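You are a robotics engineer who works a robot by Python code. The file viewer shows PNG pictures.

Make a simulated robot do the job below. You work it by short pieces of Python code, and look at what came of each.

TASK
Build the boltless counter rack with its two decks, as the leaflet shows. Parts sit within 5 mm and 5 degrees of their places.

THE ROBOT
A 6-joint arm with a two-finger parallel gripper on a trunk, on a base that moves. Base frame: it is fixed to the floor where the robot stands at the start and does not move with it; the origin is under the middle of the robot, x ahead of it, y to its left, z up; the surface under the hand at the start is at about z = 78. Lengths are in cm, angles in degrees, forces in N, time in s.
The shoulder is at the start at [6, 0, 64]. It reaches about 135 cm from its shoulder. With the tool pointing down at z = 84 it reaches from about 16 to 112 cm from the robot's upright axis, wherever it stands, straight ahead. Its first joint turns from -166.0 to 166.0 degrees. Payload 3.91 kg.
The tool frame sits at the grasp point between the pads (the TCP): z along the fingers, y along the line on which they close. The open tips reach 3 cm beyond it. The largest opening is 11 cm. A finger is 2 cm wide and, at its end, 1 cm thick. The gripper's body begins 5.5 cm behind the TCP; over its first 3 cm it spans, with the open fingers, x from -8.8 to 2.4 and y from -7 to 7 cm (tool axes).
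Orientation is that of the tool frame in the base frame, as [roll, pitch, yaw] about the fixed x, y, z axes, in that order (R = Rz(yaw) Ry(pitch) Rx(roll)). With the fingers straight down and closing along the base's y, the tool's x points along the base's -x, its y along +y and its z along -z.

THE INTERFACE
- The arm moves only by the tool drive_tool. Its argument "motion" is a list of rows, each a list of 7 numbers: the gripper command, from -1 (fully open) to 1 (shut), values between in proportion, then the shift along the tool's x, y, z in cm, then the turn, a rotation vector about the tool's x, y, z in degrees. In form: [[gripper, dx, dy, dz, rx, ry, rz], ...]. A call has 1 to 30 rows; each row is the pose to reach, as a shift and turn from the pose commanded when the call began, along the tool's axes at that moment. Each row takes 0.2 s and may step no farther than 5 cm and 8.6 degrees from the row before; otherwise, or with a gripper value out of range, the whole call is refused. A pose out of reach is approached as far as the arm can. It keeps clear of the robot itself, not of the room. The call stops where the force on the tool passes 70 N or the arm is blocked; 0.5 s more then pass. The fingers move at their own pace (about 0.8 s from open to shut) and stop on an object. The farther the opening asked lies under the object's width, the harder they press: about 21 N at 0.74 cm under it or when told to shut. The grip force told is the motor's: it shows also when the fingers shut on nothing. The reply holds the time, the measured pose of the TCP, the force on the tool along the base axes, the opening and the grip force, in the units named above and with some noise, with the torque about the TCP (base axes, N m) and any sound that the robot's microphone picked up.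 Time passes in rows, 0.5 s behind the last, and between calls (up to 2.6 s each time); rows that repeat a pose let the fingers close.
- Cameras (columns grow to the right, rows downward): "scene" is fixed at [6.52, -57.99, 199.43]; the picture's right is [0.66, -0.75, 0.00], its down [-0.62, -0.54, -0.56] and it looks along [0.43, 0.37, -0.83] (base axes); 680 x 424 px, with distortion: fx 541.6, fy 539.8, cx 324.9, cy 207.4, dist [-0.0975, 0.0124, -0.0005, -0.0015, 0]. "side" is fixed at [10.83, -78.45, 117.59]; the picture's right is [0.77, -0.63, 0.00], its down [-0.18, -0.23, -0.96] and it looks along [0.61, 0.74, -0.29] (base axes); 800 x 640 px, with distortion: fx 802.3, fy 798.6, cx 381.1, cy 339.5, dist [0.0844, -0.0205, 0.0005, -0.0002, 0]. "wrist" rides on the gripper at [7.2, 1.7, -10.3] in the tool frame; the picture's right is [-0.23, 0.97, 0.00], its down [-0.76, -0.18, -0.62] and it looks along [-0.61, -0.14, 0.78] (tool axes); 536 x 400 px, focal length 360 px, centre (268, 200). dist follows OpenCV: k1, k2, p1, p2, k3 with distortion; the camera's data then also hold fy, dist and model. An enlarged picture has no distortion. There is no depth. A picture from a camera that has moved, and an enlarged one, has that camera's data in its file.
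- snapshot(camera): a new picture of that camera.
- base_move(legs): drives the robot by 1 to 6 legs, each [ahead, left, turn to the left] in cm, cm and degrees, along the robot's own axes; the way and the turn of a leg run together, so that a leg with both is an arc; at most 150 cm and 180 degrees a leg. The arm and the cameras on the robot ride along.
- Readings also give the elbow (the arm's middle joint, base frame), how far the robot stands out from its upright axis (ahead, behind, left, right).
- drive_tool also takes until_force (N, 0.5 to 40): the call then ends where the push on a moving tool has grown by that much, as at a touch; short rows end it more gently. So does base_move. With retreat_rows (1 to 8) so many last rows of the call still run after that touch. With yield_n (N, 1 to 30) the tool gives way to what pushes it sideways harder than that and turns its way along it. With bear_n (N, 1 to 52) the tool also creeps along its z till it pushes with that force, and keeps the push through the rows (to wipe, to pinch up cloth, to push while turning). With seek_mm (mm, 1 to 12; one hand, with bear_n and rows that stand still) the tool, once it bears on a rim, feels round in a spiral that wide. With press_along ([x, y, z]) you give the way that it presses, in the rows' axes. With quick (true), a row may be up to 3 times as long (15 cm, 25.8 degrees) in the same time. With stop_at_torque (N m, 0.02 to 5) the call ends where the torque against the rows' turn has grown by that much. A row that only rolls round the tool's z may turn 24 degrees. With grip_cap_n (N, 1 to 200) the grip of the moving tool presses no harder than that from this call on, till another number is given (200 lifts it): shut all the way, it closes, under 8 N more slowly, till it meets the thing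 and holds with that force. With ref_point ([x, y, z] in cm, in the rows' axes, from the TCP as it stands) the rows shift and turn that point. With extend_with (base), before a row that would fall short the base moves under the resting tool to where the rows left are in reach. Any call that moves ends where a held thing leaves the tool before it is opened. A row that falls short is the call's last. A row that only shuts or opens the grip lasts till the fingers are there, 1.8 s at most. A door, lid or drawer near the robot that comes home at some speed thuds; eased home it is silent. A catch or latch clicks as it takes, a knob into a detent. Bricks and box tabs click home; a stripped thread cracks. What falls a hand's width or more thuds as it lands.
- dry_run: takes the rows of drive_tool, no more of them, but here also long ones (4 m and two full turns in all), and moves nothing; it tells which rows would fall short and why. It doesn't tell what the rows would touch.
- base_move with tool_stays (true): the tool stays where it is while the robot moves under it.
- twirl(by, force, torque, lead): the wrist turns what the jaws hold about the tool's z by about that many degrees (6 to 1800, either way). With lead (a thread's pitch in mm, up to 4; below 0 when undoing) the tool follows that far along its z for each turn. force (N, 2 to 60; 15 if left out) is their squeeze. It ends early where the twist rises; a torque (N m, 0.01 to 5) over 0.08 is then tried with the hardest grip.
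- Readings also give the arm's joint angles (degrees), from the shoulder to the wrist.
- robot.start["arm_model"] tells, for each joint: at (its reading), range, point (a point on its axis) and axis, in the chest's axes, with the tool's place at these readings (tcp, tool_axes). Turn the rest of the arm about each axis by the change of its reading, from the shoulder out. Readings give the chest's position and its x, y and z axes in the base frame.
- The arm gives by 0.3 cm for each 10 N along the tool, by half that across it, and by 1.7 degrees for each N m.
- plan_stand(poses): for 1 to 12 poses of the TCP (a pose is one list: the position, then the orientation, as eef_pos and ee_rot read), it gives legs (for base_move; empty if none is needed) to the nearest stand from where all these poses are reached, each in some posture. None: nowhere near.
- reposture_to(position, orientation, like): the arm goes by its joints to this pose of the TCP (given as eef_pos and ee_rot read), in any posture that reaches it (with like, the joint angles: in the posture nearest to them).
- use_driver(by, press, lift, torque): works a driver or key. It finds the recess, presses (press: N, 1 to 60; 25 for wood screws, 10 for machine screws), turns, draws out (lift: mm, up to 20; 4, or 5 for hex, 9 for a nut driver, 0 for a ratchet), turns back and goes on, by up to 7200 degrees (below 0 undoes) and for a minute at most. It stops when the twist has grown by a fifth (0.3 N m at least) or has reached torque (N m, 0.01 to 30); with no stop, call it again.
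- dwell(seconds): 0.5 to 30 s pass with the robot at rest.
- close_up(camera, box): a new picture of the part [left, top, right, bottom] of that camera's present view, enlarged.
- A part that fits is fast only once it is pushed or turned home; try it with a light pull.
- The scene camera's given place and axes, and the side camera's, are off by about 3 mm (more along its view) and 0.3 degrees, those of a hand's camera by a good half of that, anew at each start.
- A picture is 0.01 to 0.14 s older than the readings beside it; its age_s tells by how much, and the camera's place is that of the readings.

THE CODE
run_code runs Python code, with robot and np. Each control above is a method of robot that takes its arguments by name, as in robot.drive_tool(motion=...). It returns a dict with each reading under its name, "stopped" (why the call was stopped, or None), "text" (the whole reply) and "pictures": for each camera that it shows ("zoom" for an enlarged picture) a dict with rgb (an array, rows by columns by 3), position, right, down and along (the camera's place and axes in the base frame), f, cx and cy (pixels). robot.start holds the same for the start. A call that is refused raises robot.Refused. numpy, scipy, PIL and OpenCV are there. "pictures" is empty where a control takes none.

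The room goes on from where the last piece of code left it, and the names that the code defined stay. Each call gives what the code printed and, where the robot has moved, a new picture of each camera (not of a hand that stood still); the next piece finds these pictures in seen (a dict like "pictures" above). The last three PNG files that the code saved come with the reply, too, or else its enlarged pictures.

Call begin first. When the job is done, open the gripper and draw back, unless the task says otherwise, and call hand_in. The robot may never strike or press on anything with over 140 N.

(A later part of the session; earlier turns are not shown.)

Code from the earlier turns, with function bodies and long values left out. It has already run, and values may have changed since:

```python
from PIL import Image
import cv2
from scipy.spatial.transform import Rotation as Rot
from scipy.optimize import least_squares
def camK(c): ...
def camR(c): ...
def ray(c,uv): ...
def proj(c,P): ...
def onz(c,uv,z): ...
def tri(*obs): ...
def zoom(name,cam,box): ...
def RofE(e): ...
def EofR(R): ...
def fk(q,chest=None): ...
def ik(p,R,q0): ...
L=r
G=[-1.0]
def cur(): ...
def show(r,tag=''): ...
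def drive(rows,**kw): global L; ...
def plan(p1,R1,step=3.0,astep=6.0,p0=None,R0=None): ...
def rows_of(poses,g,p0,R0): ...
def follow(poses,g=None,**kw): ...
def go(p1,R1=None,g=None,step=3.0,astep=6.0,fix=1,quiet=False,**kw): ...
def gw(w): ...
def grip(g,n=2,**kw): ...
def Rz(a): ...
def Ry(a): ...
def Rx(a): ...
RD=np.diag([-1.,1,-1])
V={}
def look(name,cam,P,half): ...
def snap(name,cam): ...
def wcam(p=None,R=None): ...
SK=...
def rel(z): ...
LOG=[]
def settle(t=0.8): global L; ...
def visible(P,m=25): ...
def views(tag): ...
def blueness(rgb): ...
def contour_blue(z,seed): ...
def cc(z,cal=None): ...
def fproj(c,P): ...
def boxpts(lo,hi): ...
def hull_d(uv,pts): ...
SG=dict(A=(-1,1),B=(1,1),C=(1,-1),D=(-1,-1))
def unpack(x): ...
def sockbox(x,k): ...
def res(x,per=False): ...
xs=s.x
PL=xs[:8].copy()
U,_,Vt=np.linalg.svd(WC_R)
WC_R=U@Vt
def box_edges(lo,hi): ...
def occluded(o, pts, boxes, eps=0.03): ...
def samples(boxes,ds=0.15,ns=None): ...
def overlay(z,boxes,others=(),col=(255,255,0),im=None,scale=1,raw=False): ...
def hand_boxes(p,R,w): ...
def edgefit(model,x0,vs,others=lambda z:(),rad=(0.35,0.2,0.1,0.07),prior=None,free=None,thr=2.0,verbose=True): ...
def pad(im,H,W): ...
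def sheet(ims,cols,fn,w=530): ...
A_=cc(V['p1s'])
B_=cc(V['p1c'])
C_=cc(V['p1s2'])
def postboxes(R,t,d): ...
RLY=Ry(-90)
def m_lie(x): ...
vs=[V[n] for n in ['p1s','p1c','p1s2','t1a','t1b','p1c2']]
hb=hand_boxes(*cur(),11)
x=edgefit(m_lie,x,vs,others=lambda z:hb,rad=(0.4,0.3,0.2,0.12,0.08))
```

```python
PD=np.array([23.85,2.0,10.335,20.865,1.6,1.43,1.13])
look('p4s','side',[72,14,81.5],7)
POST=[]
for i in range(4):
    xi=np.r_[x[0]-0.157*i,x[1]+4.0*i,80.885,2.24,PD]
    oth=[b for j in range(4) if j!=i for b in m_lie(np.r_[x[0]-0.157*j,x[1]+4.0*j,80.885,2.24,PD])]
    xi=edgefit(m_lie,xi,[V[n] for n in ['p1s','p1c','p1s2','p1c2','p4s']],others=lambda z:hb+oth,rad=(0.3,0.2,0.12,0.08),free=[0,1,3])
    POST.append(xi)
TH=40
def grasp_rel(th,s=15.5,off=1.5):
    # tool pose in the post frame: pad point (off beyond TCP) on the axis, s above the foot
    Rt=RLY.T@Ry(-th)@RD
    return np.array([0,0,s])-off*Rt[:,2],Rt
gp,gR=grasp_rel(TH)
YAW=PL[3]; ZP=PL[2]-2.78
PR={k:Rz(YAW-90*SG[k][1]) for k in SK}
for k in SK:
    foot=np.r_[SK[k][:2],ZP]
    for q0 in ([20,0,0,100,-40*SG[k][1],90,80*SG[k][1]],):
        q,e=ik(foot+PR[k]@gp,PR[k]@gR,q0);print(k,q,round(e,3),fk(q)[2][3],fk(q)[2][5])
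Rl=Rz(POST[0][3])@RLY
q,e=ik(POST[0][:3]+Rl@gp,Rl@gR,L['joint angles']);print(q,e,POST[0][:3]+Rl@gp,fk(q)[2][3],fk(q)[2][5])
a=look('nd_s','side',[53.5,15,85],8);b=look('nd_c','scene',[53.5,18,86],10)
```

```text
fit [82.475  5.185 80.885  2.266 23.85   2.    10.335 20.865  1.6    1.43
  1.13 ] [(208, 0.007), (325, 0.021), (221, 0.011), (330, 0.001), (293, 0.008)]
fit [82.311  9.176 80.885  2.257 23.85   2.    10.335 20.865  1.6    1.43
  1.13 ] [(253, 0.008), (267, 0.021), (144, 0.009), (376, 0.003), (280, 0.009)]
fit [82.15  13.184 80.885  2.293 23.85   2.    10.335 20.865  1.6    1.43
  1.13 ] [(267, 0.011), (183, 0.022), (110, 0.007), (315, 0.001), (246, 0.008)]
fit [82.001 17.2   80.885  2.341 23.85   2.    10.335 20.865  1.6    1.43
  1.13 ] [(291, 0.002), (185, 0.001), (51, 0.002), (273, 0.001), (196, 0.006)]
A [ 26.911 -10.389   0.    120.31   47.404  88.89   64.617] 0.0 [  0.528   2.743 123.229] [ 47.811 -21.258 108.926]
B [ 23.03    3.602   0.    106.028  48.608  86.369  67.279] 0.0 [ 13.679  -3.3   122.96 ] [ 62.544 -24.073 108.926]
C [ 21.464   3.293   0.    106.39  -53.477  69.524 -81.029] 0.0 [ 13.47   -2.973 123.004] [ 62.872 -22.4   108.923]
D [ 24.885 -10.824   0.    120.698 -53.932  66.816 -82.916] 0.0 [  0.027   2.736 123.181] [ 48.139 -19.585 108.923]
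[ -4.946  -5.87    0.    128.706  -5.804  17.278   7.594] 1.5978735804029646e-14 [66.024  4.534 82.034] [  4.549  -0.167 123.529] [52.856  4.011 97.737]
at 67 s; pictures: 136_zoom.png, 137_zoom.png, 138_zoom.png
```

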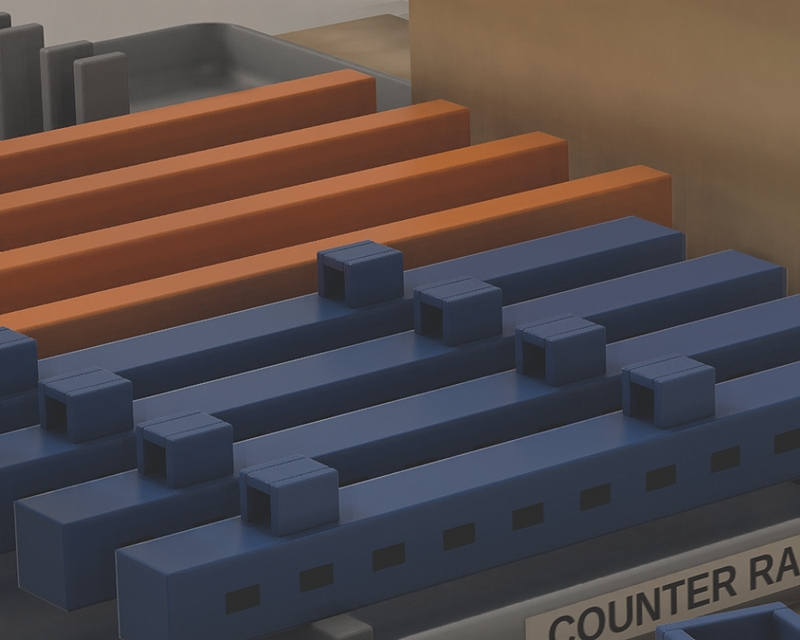

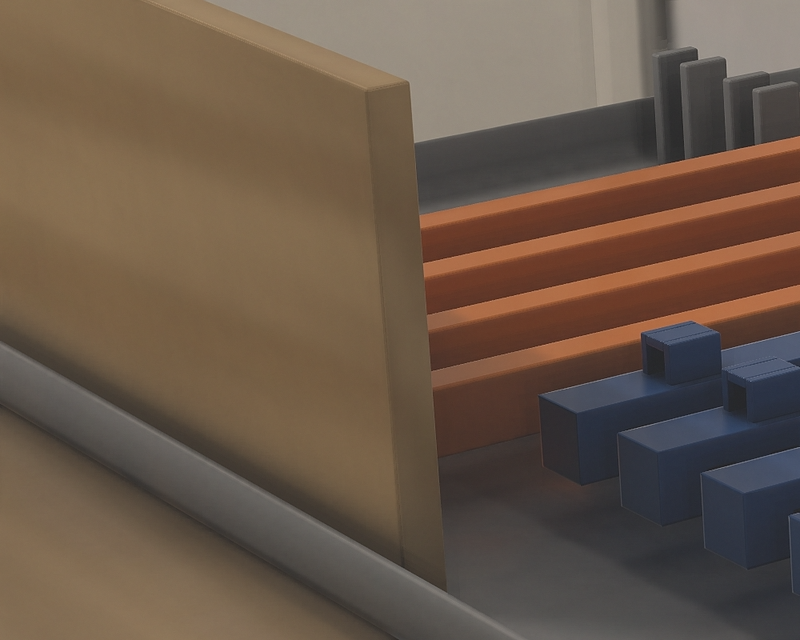

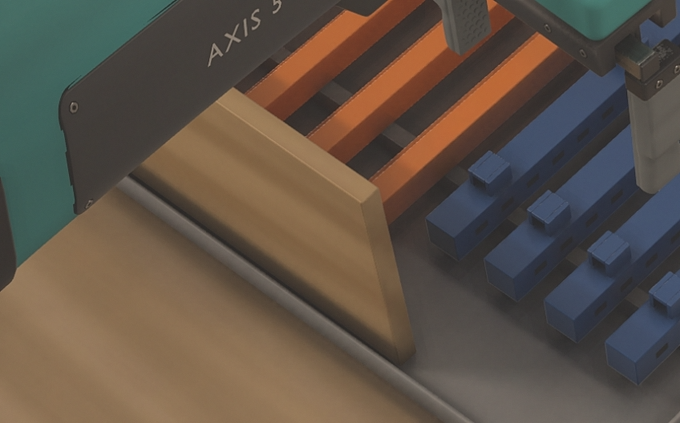

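```python
def m_deck(x): return [([-x[4]/2,0,-x[6]],[x[4]/2,x[5],0],Rz(x[3]),x[:3])]
print(tri((cc(a),(367,92)),(cc(b),(360,199))),tri((cc(a),(410,82)),(cc(b),(377,184))))
go([60,-2,106],RD,fix=0)
look('nd_s2','side',[53,28,85],14);look('nd_c2','scene',[53,28,85],17)
look('fd_s2','side',[88,20,85],14);look('fd_c2','scene',[88,20,85],17)
xd1=edgefit(m_deck,[53.2,14.0,91.9,2.2,1.2,29.5,13.2],[V[n] for n in ['nd_s','nd_c','nd_s2','nd_c2']],rad=(0.6,0.4,0.2,0.12,0.08))
xd2=edgefit(m_deck,[88.2,5.6,91.9,2.2,1.2,29.5,13.2],[V[n] for n in ['fd_s2','fd_c2','p1s2','p1c2']],rad=(0.6,0.4,0.2,0.12,0.08))
sheet([overlay(V[n],m_deck(xd1)) for n in ['nd_s','nd_s2','nd_c2']]+[overlay(V[n],m_deck(xd2)) for n in ['fd_s2','fd_c2','p1s2']],3,'fit.png')
```

```text
(array([52.575, 13.964, 91.736]), [0.04, 0.04]) (array([53.682, 13.96 , 91.799]), [0.01, 0.01])
 p [60.12, -2.02, 106.16] e [-179.9, -0.1, -179.9] F [0.7, 0.0, 0.2] M [-0.01, -0.01, -0.01] w 11.0 g 0.1 q [2.2, -5.4, 0.0, 96.7, 0.0, 88.6, -2.2] 
fit [52.955 13.677 91.884  2.191  1.19  29.26  12.433] [(220, 0.007), (206, 0.024), (375, 0.002), (271, 0.002)]
fit [87.965  5.482 91.871  2.539  1.198 29.385 13.393] [(337, 0.007), (238, 0.008), (109, 0.008), (101, 0.014)]
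at 68 s; pictures: scene, wrist, side, fit.png
```

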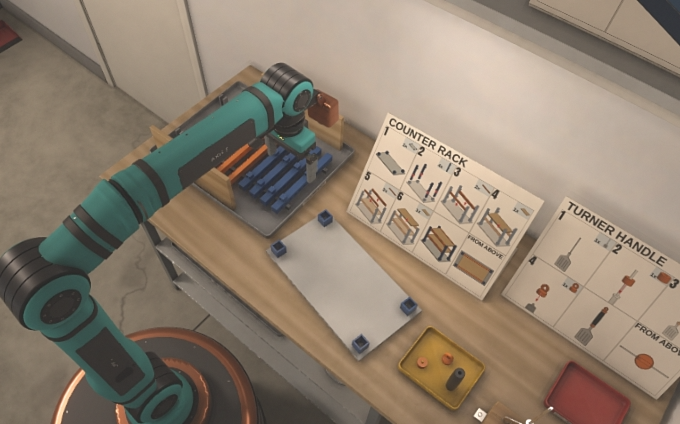

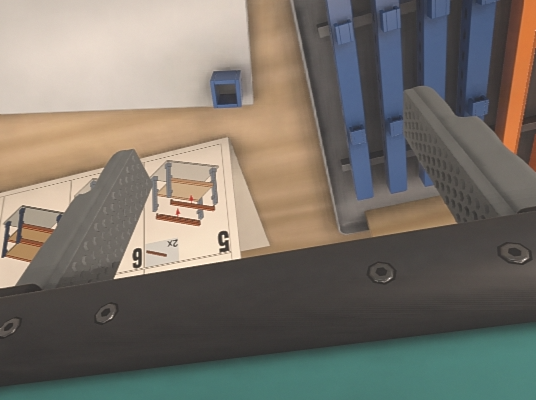

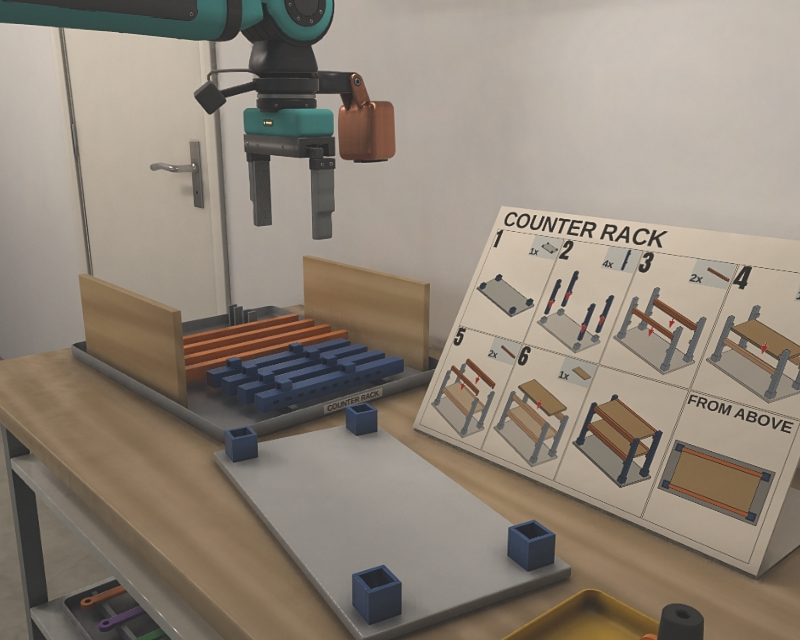

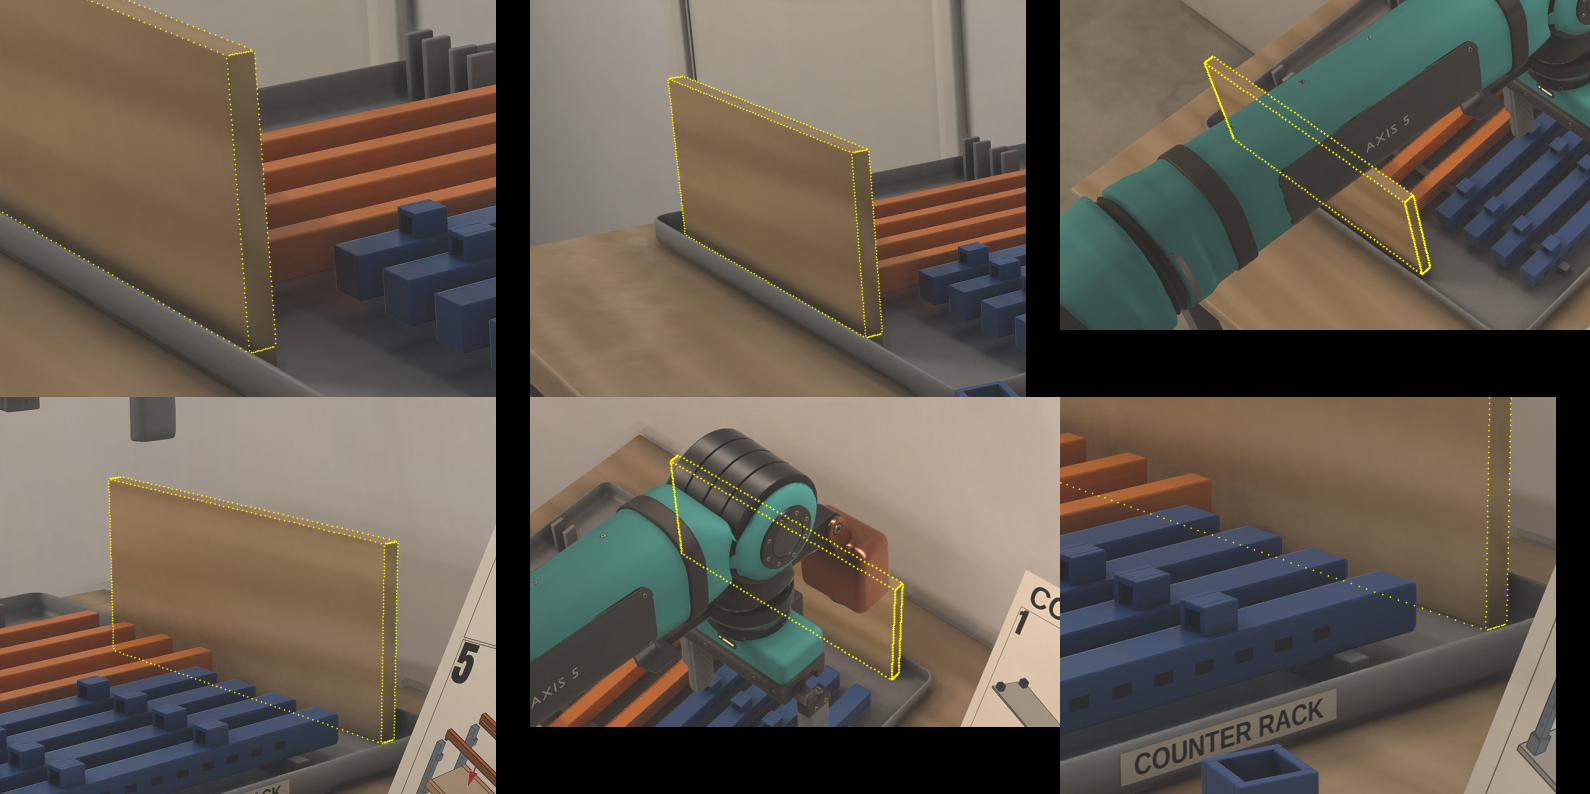

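```python
gp,gR=grasp_rel(TH,15.5,1.7)
def post_grasp(xp):
    Rl=Rz(xp[3])@RLY; return xp[:3]+Rl@gp,Rl@gR
pg,Rg=post_grasp(POST[0])
go(pg+[0,0,18],Rg,g=gw(3.2),fix=0)
go(pg+[0,0,5.5],Rg,step=2,fix=1)
V['h1']=settle();show(L)
look('h1w','wrist',pg+[1,0,-1],4);look('h1s','side',pg+[0,0,3],6)
hb=hand_boxes(*cur(),L['gripper_width'])
sheet([overlay(V[n],m_lie(POST[0])+hb[:2],hb[2:]) for n in ['h1','h1w','h1s']],3,'fit.png')
```

```text
p [65.76, 4.5, 100.16] e [-180.0, 40.3, -177.6] F [0.6, 0.0, 0.0] M [0.01, -0.02, 0.01] w 3.17 g 0.1 q [-4.9, -12.1, 0.0, 114.2, -2.7, 37.7, 4.1] 
 p [66.03, 4.48, 87.75] e [-180.0, 39.6, -178.1] F [0.1, -0.4, -0.6] M [-0.02, 0.02, 0.01] w 3.17 g 0.0 q [-5.0, -8.8, 0.0, 124.4, -4.4, 24.7, 6.4] 
 p [65.98, 4.49, 87.73] e [179.9, 39.5, -178.0] F [0.11, 0.2, 0.07] M [-0.05, -0.03, 0.01] w 3.17 g 0.0 q [-5.0, -8.8, 0.0, 124.4, -4.5, 24.8, 6.5]
at 74 s; pictures: scene, wrist, side, fit.png
```

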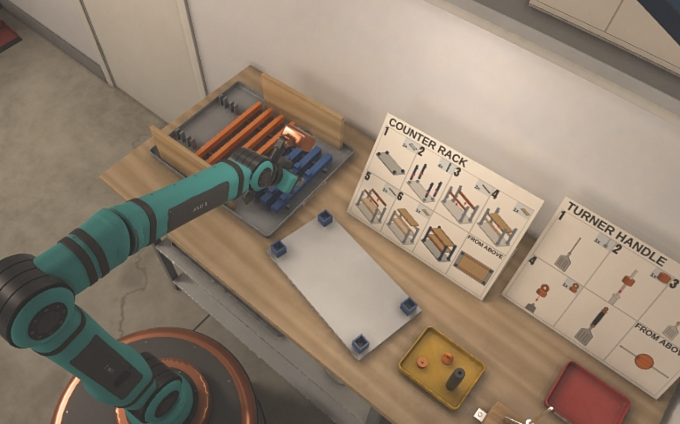

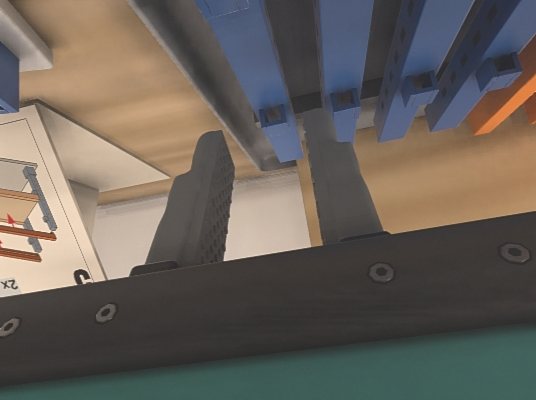

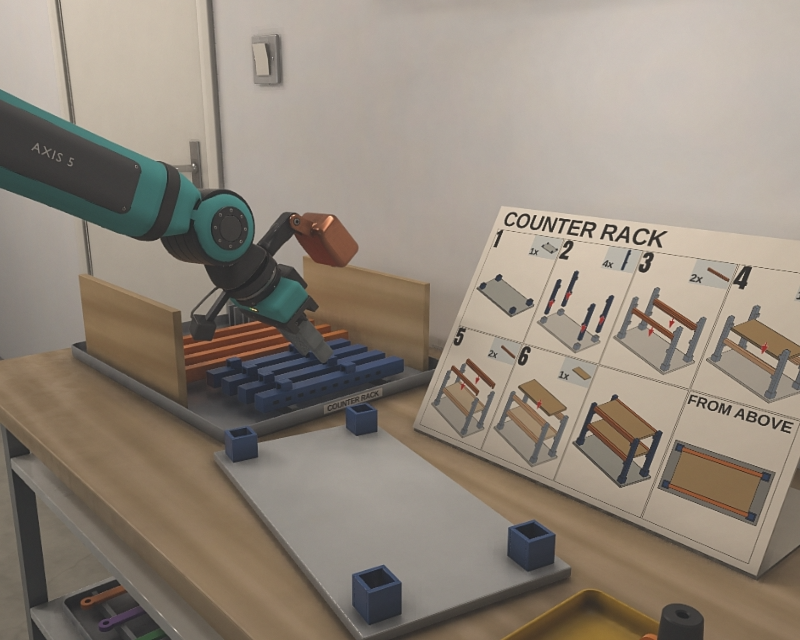

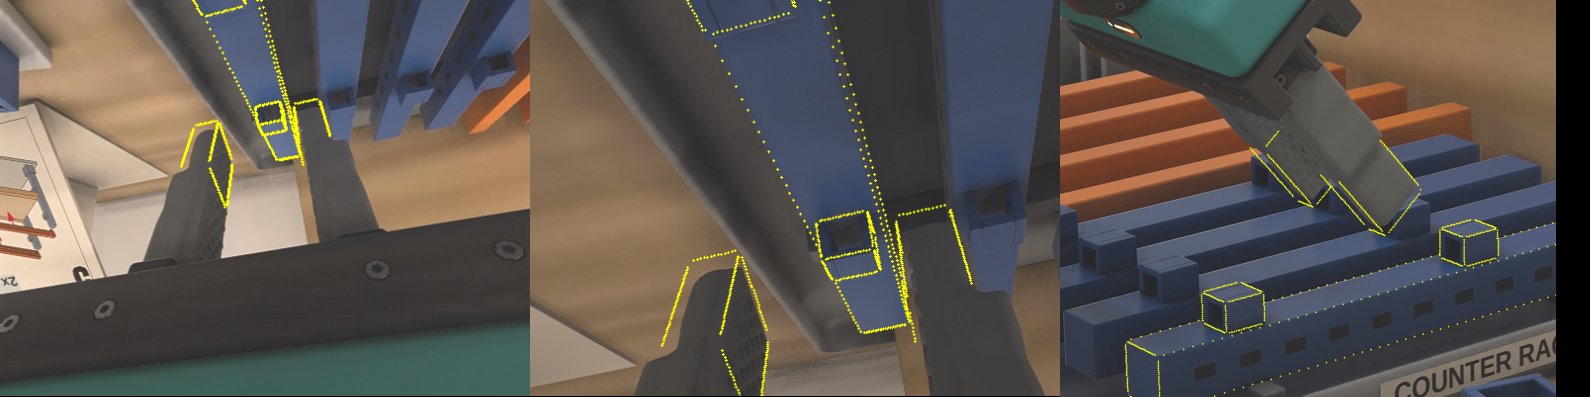

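```python
r=go(pg,Rg,step=1,fix=0,until_force=6)
if not r['stopped']:
    grip(1.0,4)
    settle();show(L)
    p,R=cur();go(p+[0,0,4],R,step=1,fix=0)
    V['g1']=settle(1.5);show(L);print(L['text'])
```

```text
!! p [65.9, 4.46, 82.62] e [179.8, 40.0, -177.9] F [-0.1, 0.9, 0.4] M [0.01, 0.03, -0.01] w 3.22 g 0.2 q [-4.8, -6.7, 0.0, 128.6, -4.8, 18.1, 6.6] STOP stopped in row 6: the force on the tool changed by as much as was asked; the commanded pose now lies on the row's line, as far along as the tool got
at 77 s; pictures: scene, wrist, side
```

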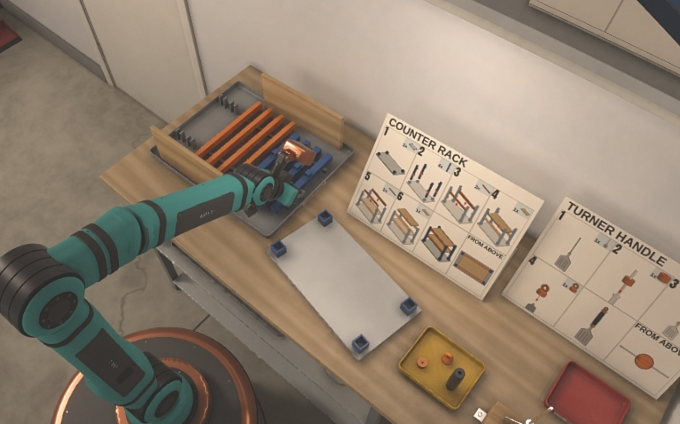

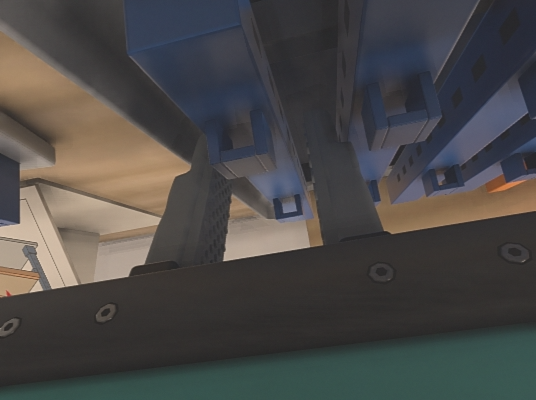

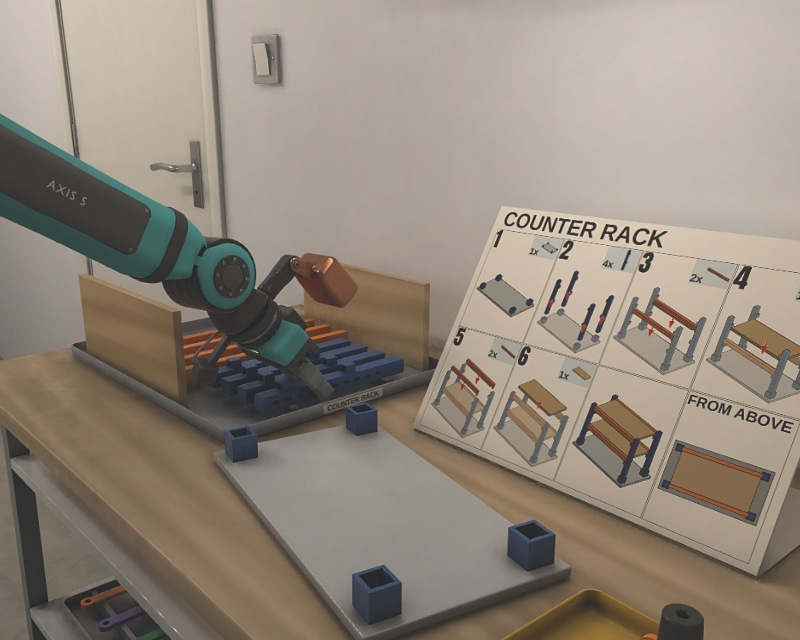

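```python
V['h2']=settle();show(L)
look('h2s','side',pg+[-2,0,-1],5);look('h2c','scene',pg+[0,0,-1],7)
hb=hand_boxes(*cur(),L['gripper_width'])
allp=[b for xp in POST for b in m_lie(xp)]
sheet([V['h2s']['rgb'],V['h2c']['rgb'],overlay(V['h2s'],allp+hb[:4],hb[4:]),overlay(V['h2'],allp,hb)],2,'fit.png',800)
```

```text
p [65.81, 4.55, 82.48] e [180.0, 40.0, -177.7] F [-0.17, -0.08, 1.07] M [0.02, -0.02, -0.02] w 3.17 g 0.0 q [-4.9, -6.7, 0.0, 128.5, -5.2, 18.1, 7.0]
at 77 s; pictures: scene, wrist, side, fit.png
```

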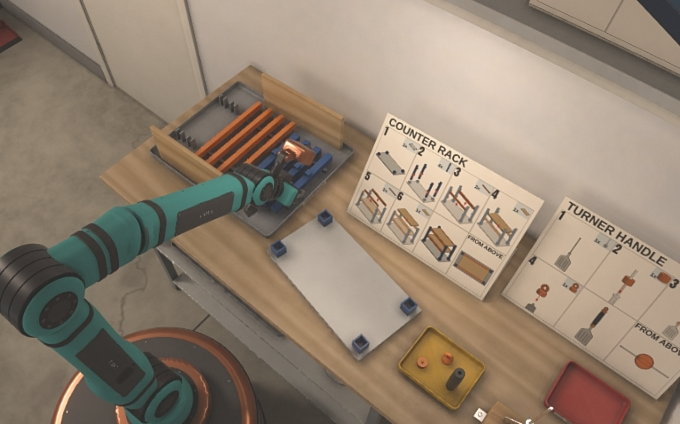

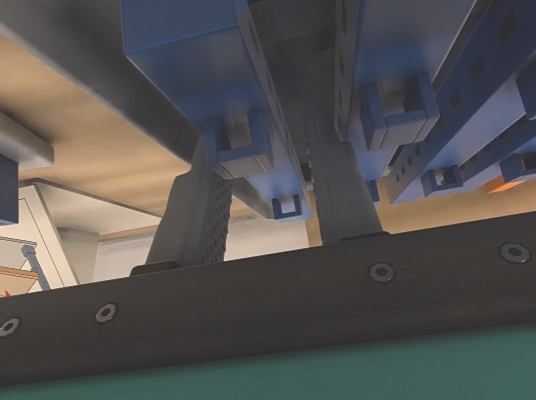

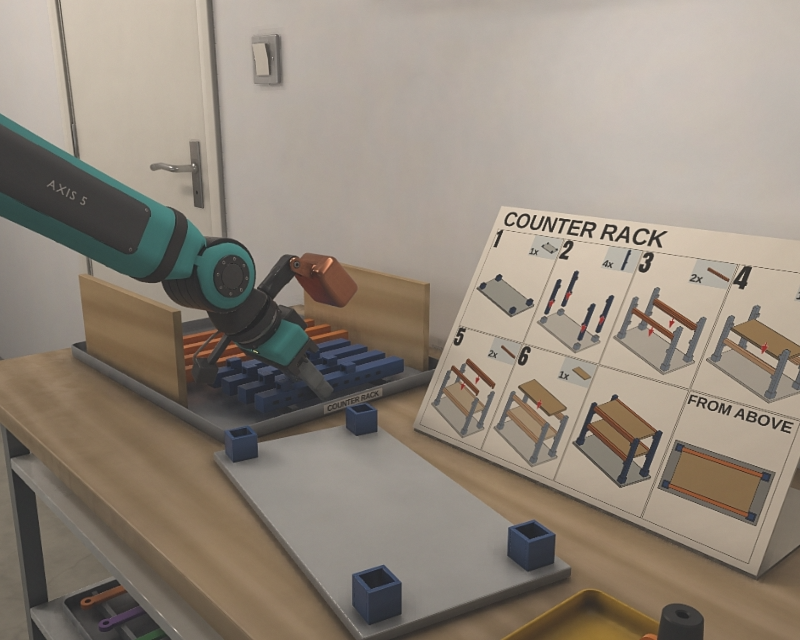

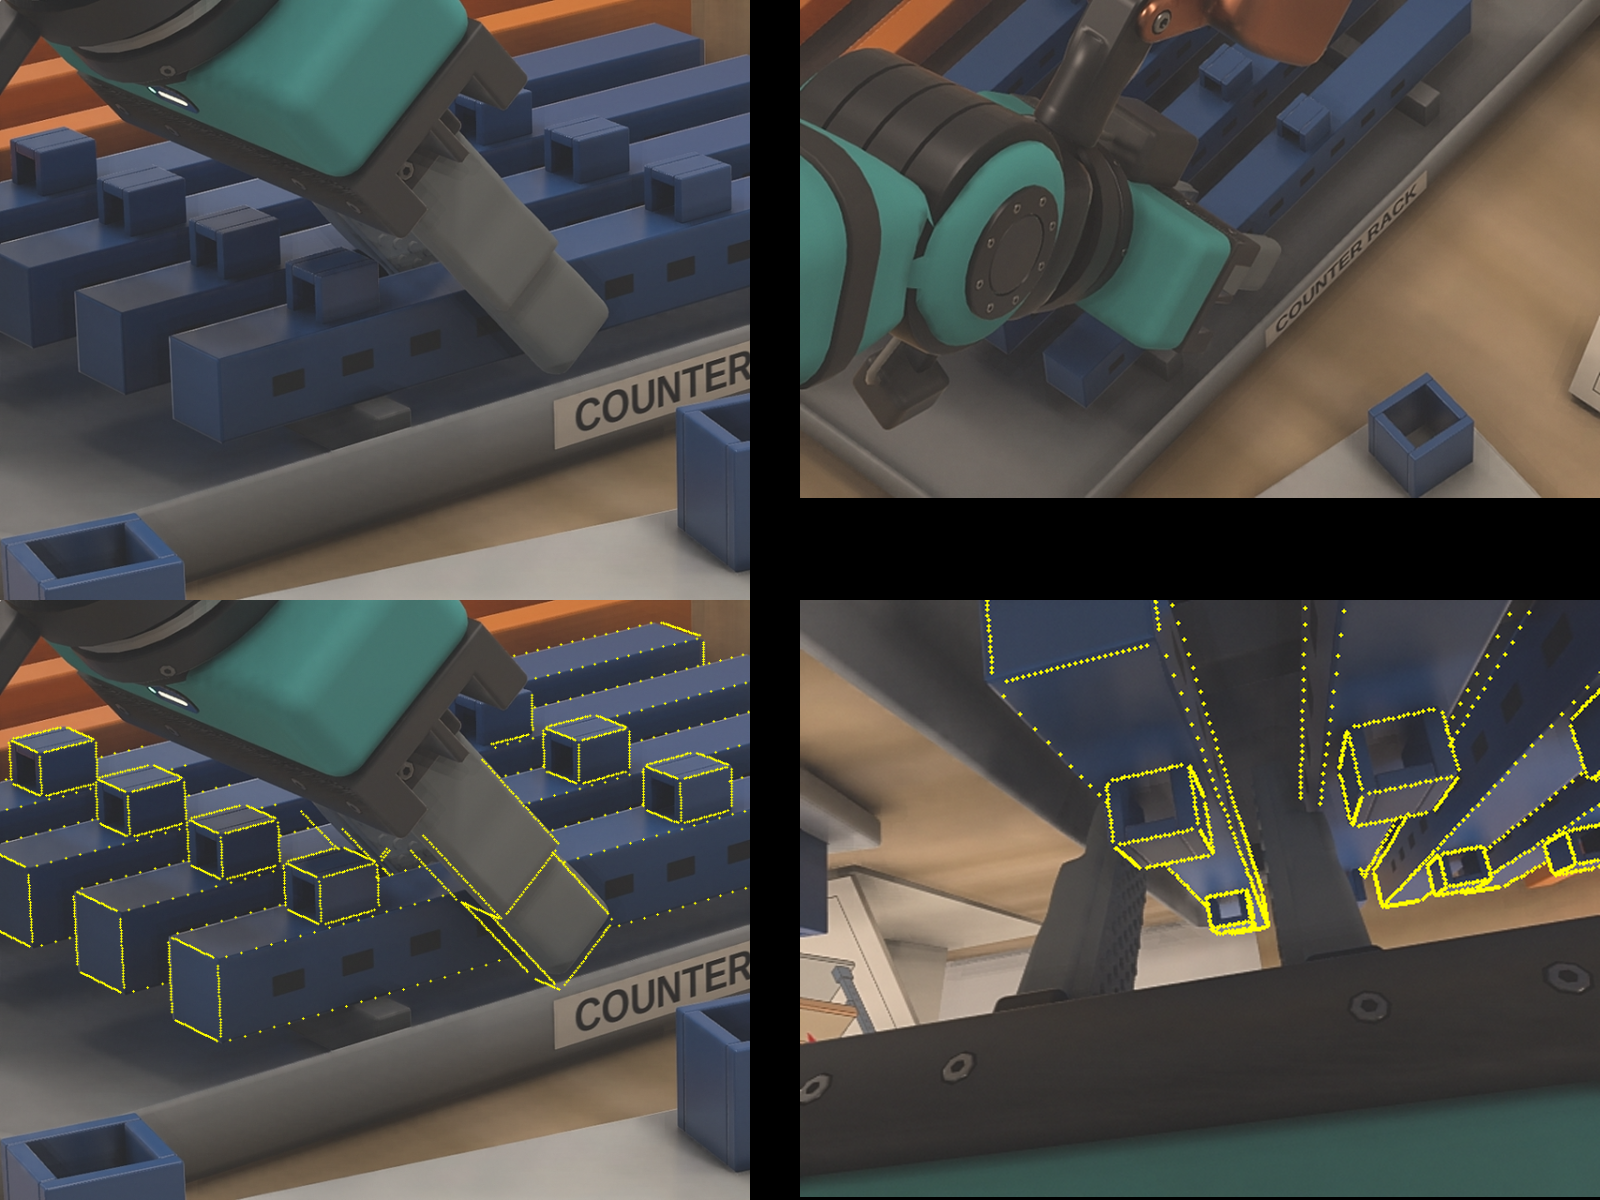

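```python
drive(rows_of([(cur()[0]+[0,0,0.1],cur()[1])],G[0],*cur()))
grip(1.0,4)
settle();show(L); PG=cur()
p,R=cur();go(p+[0,0,5],R,step=1,fix=0)
V['g1']=settle(1.5);show(L);print(L['text'])
```

```text
grip p [65.78, 4.53, 82.68] e [179.9, 39.8, -177.7] F [-0.17, -0.21, 0.17] M [-0.01, 0.03, -0.02] w 1.96 g 21.0 q [-4.9, -6.8, 0.0, 128.5, -5.1, 18.4, 6.9] 
 p [65.78, 4.53, 82.68] e [179.9, 39.8, -177.7] F [0.11, 0.05, -0.03] M [0.0, 0.07, 0.03] w 1.96 g 21.2 q [-4.9, -6.8, 0.0, 128.5, -5.1, 18.4, 6.9] 
 p [65.82, 4.59, 87.62] e [179.9, 39.8, -177.7] F [-0.1, -0.1, -0.6] M [-0.03, 0.05, 0.01] w 1.96 g 21.1 q [-4.9, -8.9, 0.0, 124.8, -3.9, 24.3, 5.6] 
 p [65.81, 4.6, 87.63] e [179.9, 39.8, -177.7] F [0.1, 0.08, -1.36] M [0.01, 0.07, 0.03] w 1.96 g 21.2 q [-4.9, -9.0, 0.0, 124.8, -3.9, 24.3, 5.6] 
clock: 82.7
eef_pos: [65.81, 4.6, 87.63]
ee_rot: [179.9, 39.8, -177.7]
ft_force: [0.2, 0.3, -1.3]
mean force: [0.1, 0.08, -1.36]
moment: [0.01, 0.07, 0.03]
gripper_width: 1.96
grip_force: 21.2
joint angles: [-4.9, -9.0, 0.0, 124.8, -3.9, 24.3, 5.6]
elbow: [1.27, -0.58, 123.26]
robot x, y, heading: [0.28, 0.29, 0.0]
stands out: [72.8, 30.5, 30.5, 30.5]
chest position: [6.12, 0.0, 63.98]
chest axes: [[1.0, 0.0, -0.0023], [0.0, 1.0, -0.0001], [0.0023, 0.0001, 1.0]]
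at 83 s; pictures: scene, wrist, side
```

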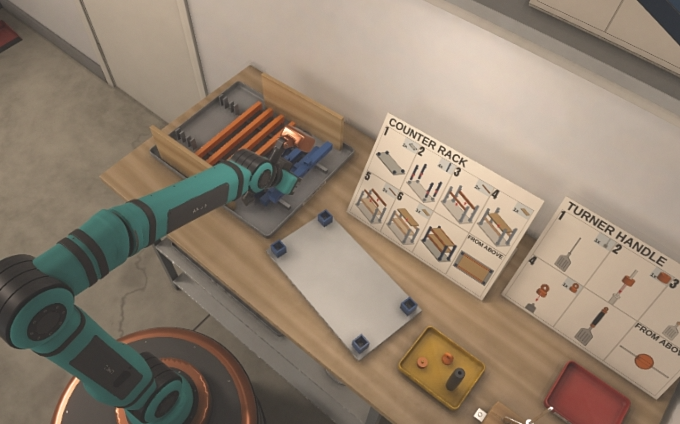

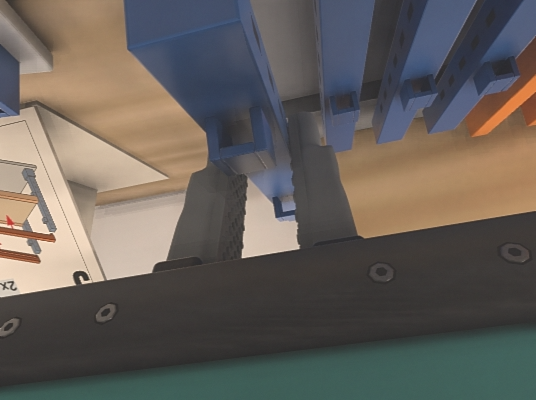

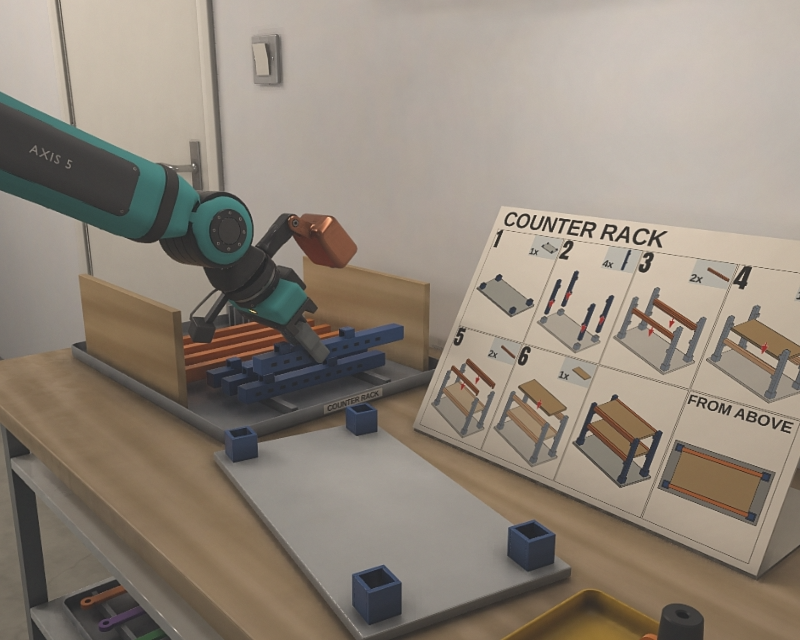

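```python
def setheld(t,R,pose=None):
    global HT,HR
    p,Rt=pose or cur(); HT=Rt.T@(t-p); HR=Rt.T@R
def held():
    p,R=cur(); return p+R@HT,R@HR
def toolfor(t,R):
    Rt=R@HR.T; return t-Rt@HT,Rt
Rl=Rz(POST[0][3])@RLY
setheld(POST[0][:3],Rl,PG)
p,R=cur()
go([60,2,110],R,fix=0)
go([58,-8,112],Rz(-45)@Ry(0)@RD,fix=0)
pt,Rt=toolfor(np.r_[SK['B'][:2],92],PR['B'])
go(pt,Rt,fix=0)
pt,Rt=toolfor(np.r_[SK['B'][:2],83.3],PR['B'])
go(pt,Rt,step=1.5,fix=1)
V['i1']=settle();show(L)
```

```text
p [59.95, 1.93, 109.91] e [179.9, 39.8, -177.7] F [0.0, 0.7, -1.1] M [-0.02, 0.08, -0.01] w 1.96 g 20.8 q [-2.0, -18.1, 0.0, 108.7, 0.3, 49.6, -0.4] 
 p [57.84, -8.01, 112.09] e [179.9, 0.4, 134.7] F [-0.3, 0.6, -0.7] M [0.03, 0.0, 0.03] w 1.96 g 20.8 q [8.7, -6.5, 0.0, 91.4, -0.1, 94.5, 36.5] 
 p [65.35, -9.22, 108.67] e [179.8, -50.4, 79.2] F [0.3, -0.2, -1.2] M [-0.02, -0.02, 0.01] w 1.96 g 20.6 q [23.7, 1.7, 0.0, 94.2, 49.1, 95.9, 76.9] 
 p [65.14, -9.13, 100.1] e [179.4, -50.3, 79.7] F [-0.2, -0.4, -0.6] M [-0.01, 0.01, 0.03] w 1.96 g 21.1 q [23.7, 2.3, 0.0, 102.6, 48.6, 89.8, 69.9] 
 p [65.14, -9.12, 100.09] e [179.4, -50.3, 79.7] F [0.07, 0.09, -1.47] M [-0.07, 0.04, -0.03] w 1.96 g 21.1 q [23.7, 2.3, 0.0, 102.6, 48.6, 89.7, 69.9]
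at 95 s; pictures: scene, wrist, side
```

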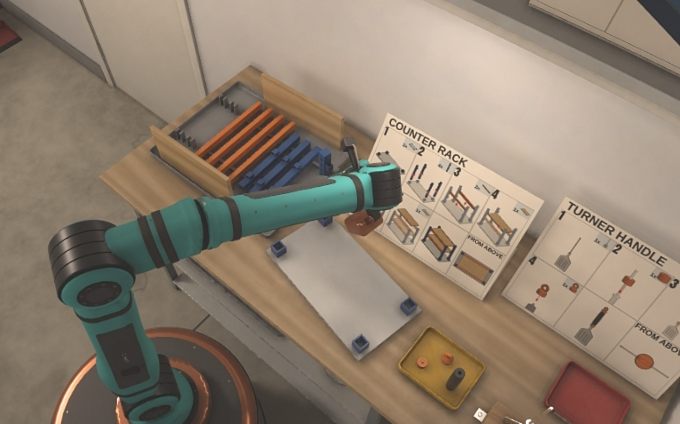

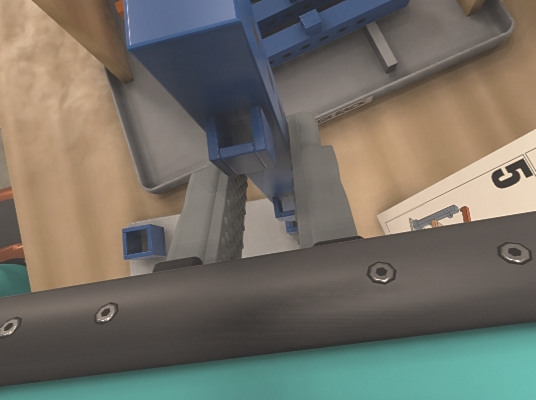

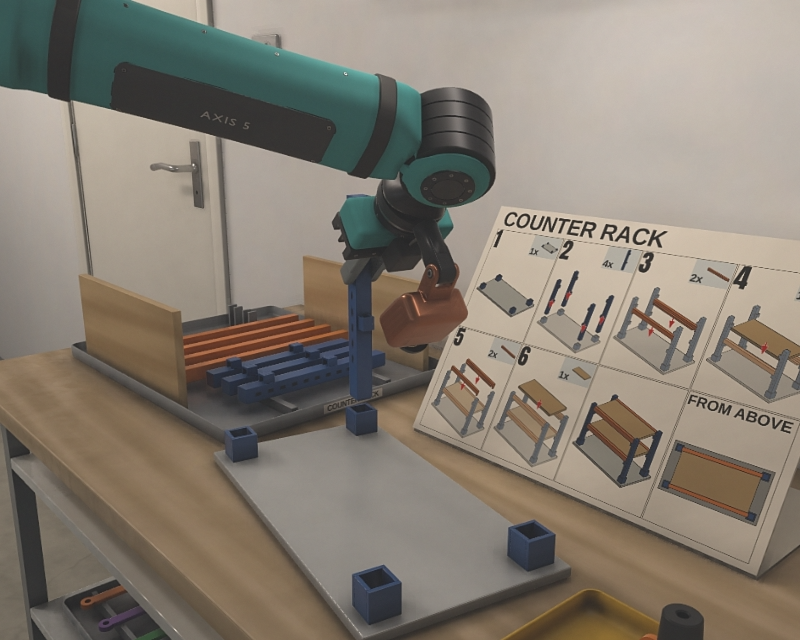

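```python
def sockboxes(k=None):
    o=[]
    for kk in ([k] if k else SK):
        o.append(([-1.42,-1.42,-2.78],[1.42,1.42,0],Rz(YAW),SK[kk]))
    return o
def arm_boxes(q):
    _,_,pts=fk(q);o=[]
    for a,b,r in [(pts[3],pts[5],6.0),(pts[1],pts[3],7.5)]:
        d=b-a;l=np.linalg.norm(d);zz=d/l;xx=np.cross([0,0,1.],zz);xx/=np.linalg.norm(xx)
        o.append(([-r,-r,-r],[r,r,l+r],np.c_[xx,np.cross(zz,xx),zz],a))
    return o
def robot_boxes(): return hand_boxes(*cur(),L['gripper_width'])+arm_boxes(L['joint angles'])
def posefit(mk,t0,R0,vs,others,rad=(0.4,0.25,0.15,0.1),prior=(.5,.5,.5,2,2,2),free=None,piv=(0,0,0)):
    piv=np.array(piv,float);c0=t0+R0@piv
    def pose(x):
        R=Rot.from_rotvec(np.radians(x[3:6])).as_matrix()@R0; return c0+x[:3]-R@piv,R
    def m(x):
        t,R=pose(x); return mk(R,t)
    x=edgefit(m,np.zeros(6),vs,others=others,rad=rad,prior=prior,free=free)
    return pose(x)
mkpost=lambda R,t: postboxes(R,t,PD)
def post_err(t,R,k):
    print('foot-socket',t-SK[k],'rot err',np.degrees(Rot.from_matrix(R@PR[k].T).as_rotvec()))
t,R=held();post_err(t,R,'B')
look('i1a','side',t,3);look('i1b','side',t+[0,0,12],13);look('i1c','scene',t+[0,0,20],6);look('i1d','wrist',t,3);look('i1e','scene',t,4)
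rb=robot_boxes();oth=lambda z: (rb[:4]+rb[4:5] if z['cam']=='wrist' else rb)+sockboxes()
vs=[V[n] for n in ['i1a','i1b','i1c','i1e','i1','i1d']]
t1,R1=posefit(mkpost,t,R,vs[:5],oth);post_err(t1,R1,'B')
sheet([overlay(z,mkpost(R1,t1)+sockboxes(),oth(z)[:-4]) for z in vs],3,'fit.png')
```

```text
foot-socket [-0.155  0.18   1.323] rot err [ 0.046 -0.299  0.132]
fit [ 0.116 -0.166  0.198 -0.1    0.184 -0.311] [(77, 0.011), (199, 0.008), (49, 0.029), None, (177, 0.016)]
foot-socket [-0.039  0.015  1.521] rot err [-0.054 -0.115 -0.179]
at 95 s; pictures: fit.png
```

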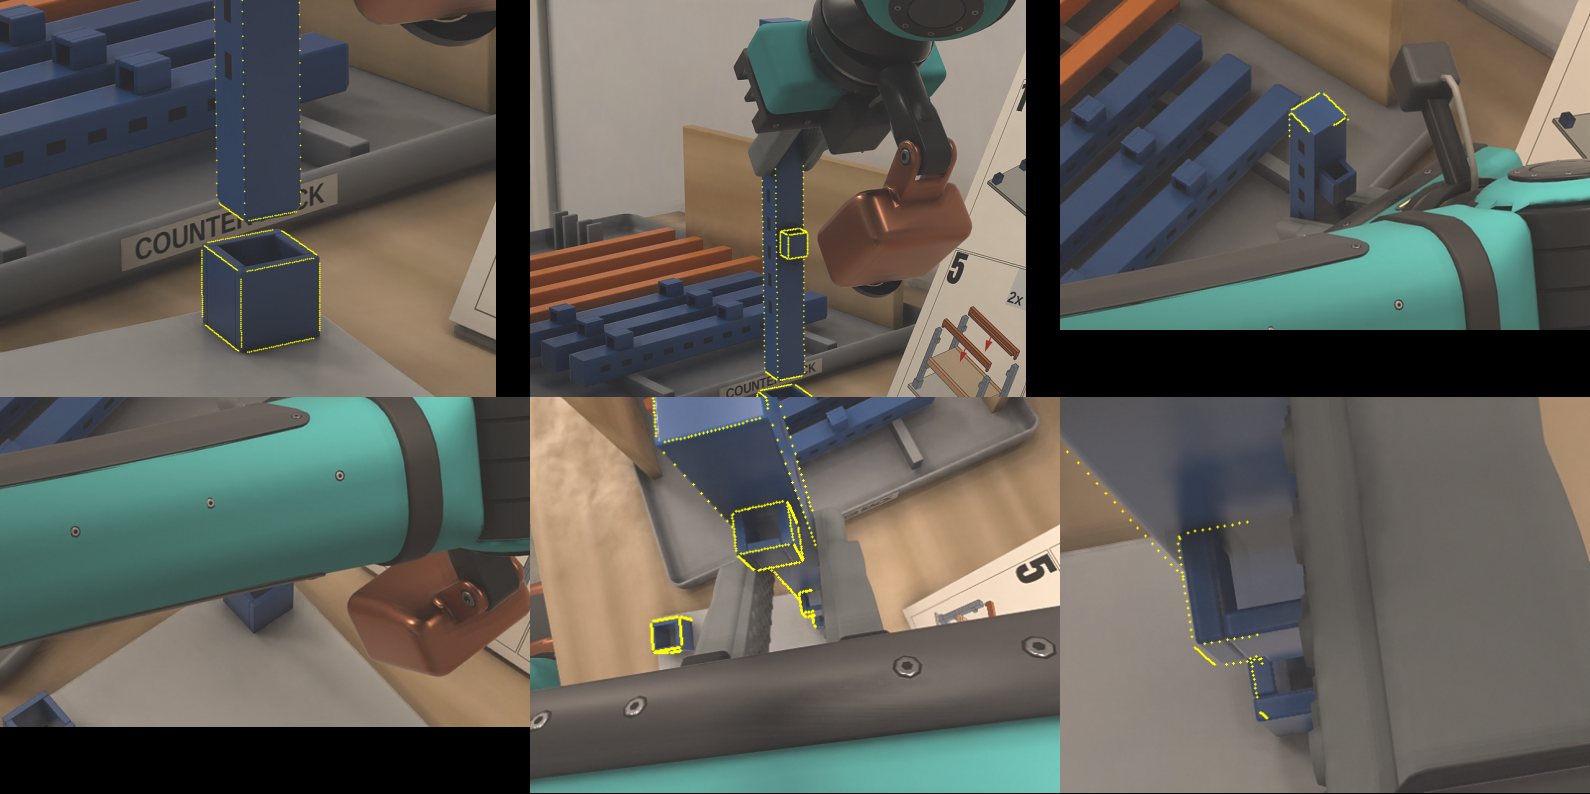

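```python
def mv(d=(0,0,0),rv=(0,0,0),about=None,step=0.3,astep=1.5,g=None,hold=0,quiet=False,**kw):
    # relative move in base axes; rotation about the point 'about'
    p0,R0=cur();d=np.array(d,float);rv=np.radians(np.array(rv,float));about=p0 if about is None else np.array(about,float)
    dp=np.linalg.norm(d+Rot.from_rotvec(rv).as_matrix()@(p0-about)+about-p0)
    n=int(min(28-hold,max(1,np.ceil(dp/step),np.ceil(np.degrees(np.linalg.norm(rv))/astep))))
    ps=[]
    for k in list(range(1,n+1))+[n]*hold:
        Q=Rot.from_rotvec(rv*k/n).as_matrix(); ps.append((about+Q@(p0-about)+d*k/n,Q@R0))
    r=drive(rows_of(ps,G[0] if g is None else g,p0,R0),**kw)
    if not quiet: show(r)
    return r
setheld(t1,R1)
r=mv([0.03,-0.01,-2.4],step=0.2,until_force=4)
settle();show(L);print(held()[0]-SK['B'])
look('i2a','side',SK['B'],3);
```

```text
p [65.27, -9.05, 98.8] e [179.6, -50.3, 79.7] F [-0.2, 0.9, 1.8] M [0.09, 0.05, 0.04] w 1.96 g 21.2 q [23.7, 2.6, 0.0, 103.7, 48.7, 89.0, 69.0] STOP stopped in row 10: the force on the tool changed by as much as was asked; the commanded pose now lies on the row's line, as far along as the tool got
 p [65.27, -9.05, 98.8] e [179.6, -50.3, 79.7] F [-0.3, 0.2, 0.98] M [0.09, 0.0, 0.02] w 1.96 g 21.3 q [23.7, 2.6, 0.0, 103.7, 48.7, 89.0, 68.9] 
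[0.05  0.093 0.231]
at 98 s; pictures: scene, wrist, side, 184_zoom.png
```

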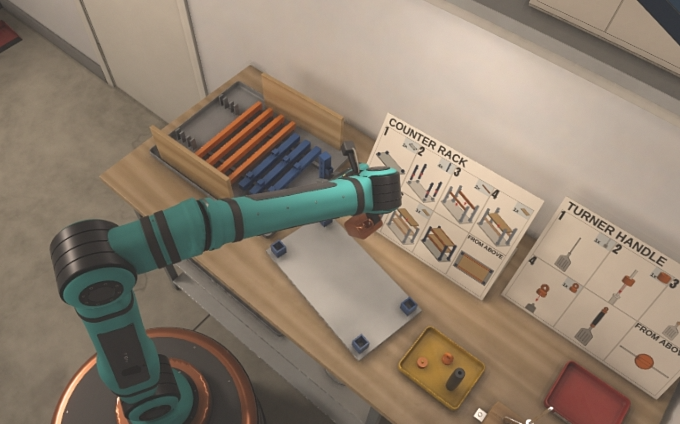

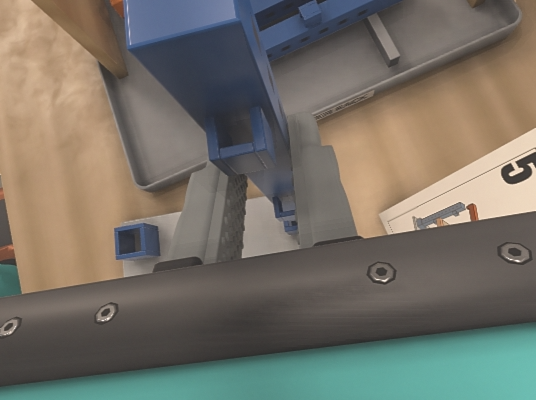

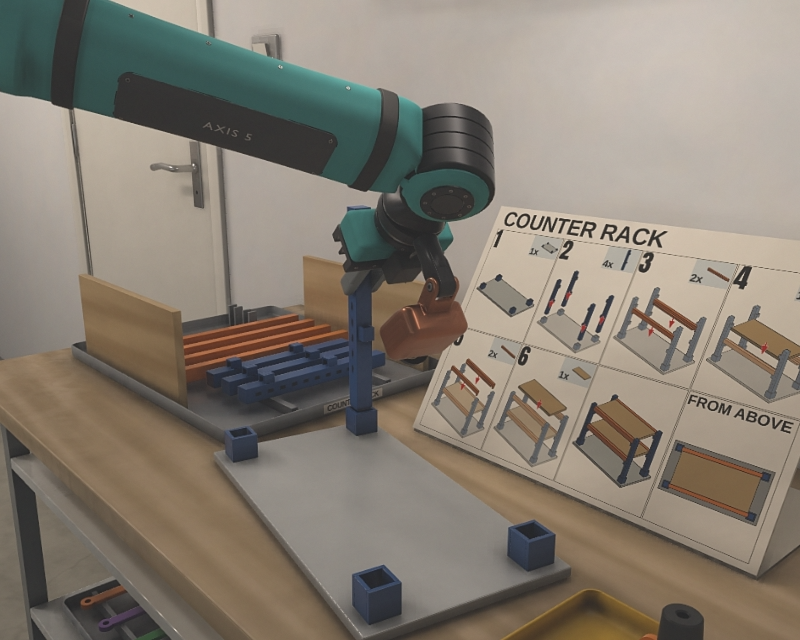

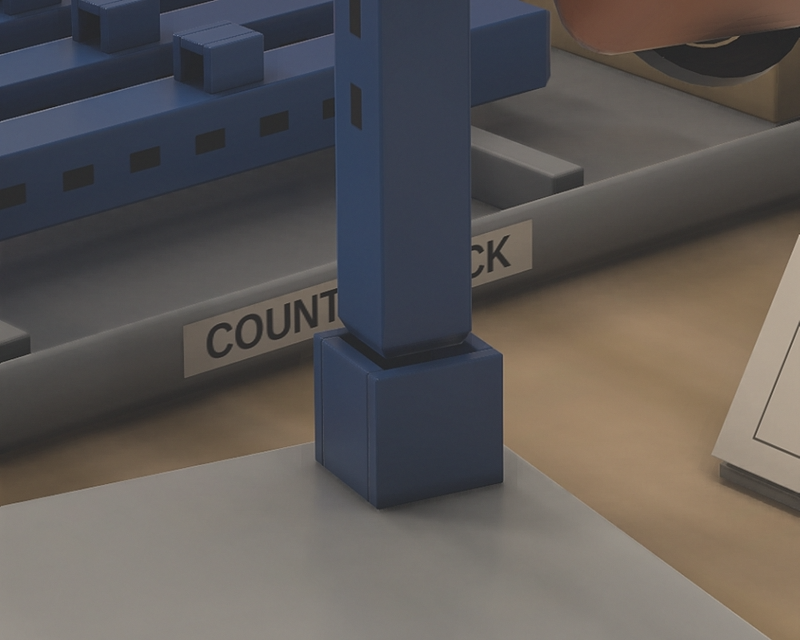

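```python
def measure_post(k,tag='m',plot=True):
    V[tag]=settle()
    t,R=held()
    look(tag+'a','side',t+[0,0,0.5],3);look(tag+'b','side',t+[0,0,12],13);look(tag+'c','scene',t+[0,0,20],6);look(tag+'e','scene',t+[0,0,3],6);look(tag+'d','wrist',t,3)
    rb=robot_boxes();oth=lambda z: (rb[:5] if z['cam']=='wrist' else rb)+sockboxes()+FIXED
    vs=[V[tag+n] for n in ['a','b','c','e','','d']]
    t1,R1=posefit(mkpost,t,R,vs[:5],oth);post_err(t1,R1,k)
    if plot: sheet([overlay(z,mkpost(R1,t1)+sockboxes(),oth(z)[:-4-len(FIXED)]+FIXED) for z in vs],3,'fit.png')
    return t1,R1
FIXED=[]
t1,R1=measure_post('B')
```

```text
fit [-0.273 -0.282 -0.122 -0.711  0.637 -0.261] [(85, 0.009), (172, 0.011), (50, 0.04), None, (166, 0.027)]
foot-socket [-0.223 -0.189  0.109] rot err [-0.743  0.648 -0.286]
at 99 s; pictures: scene, wrist, side, fit.png
```

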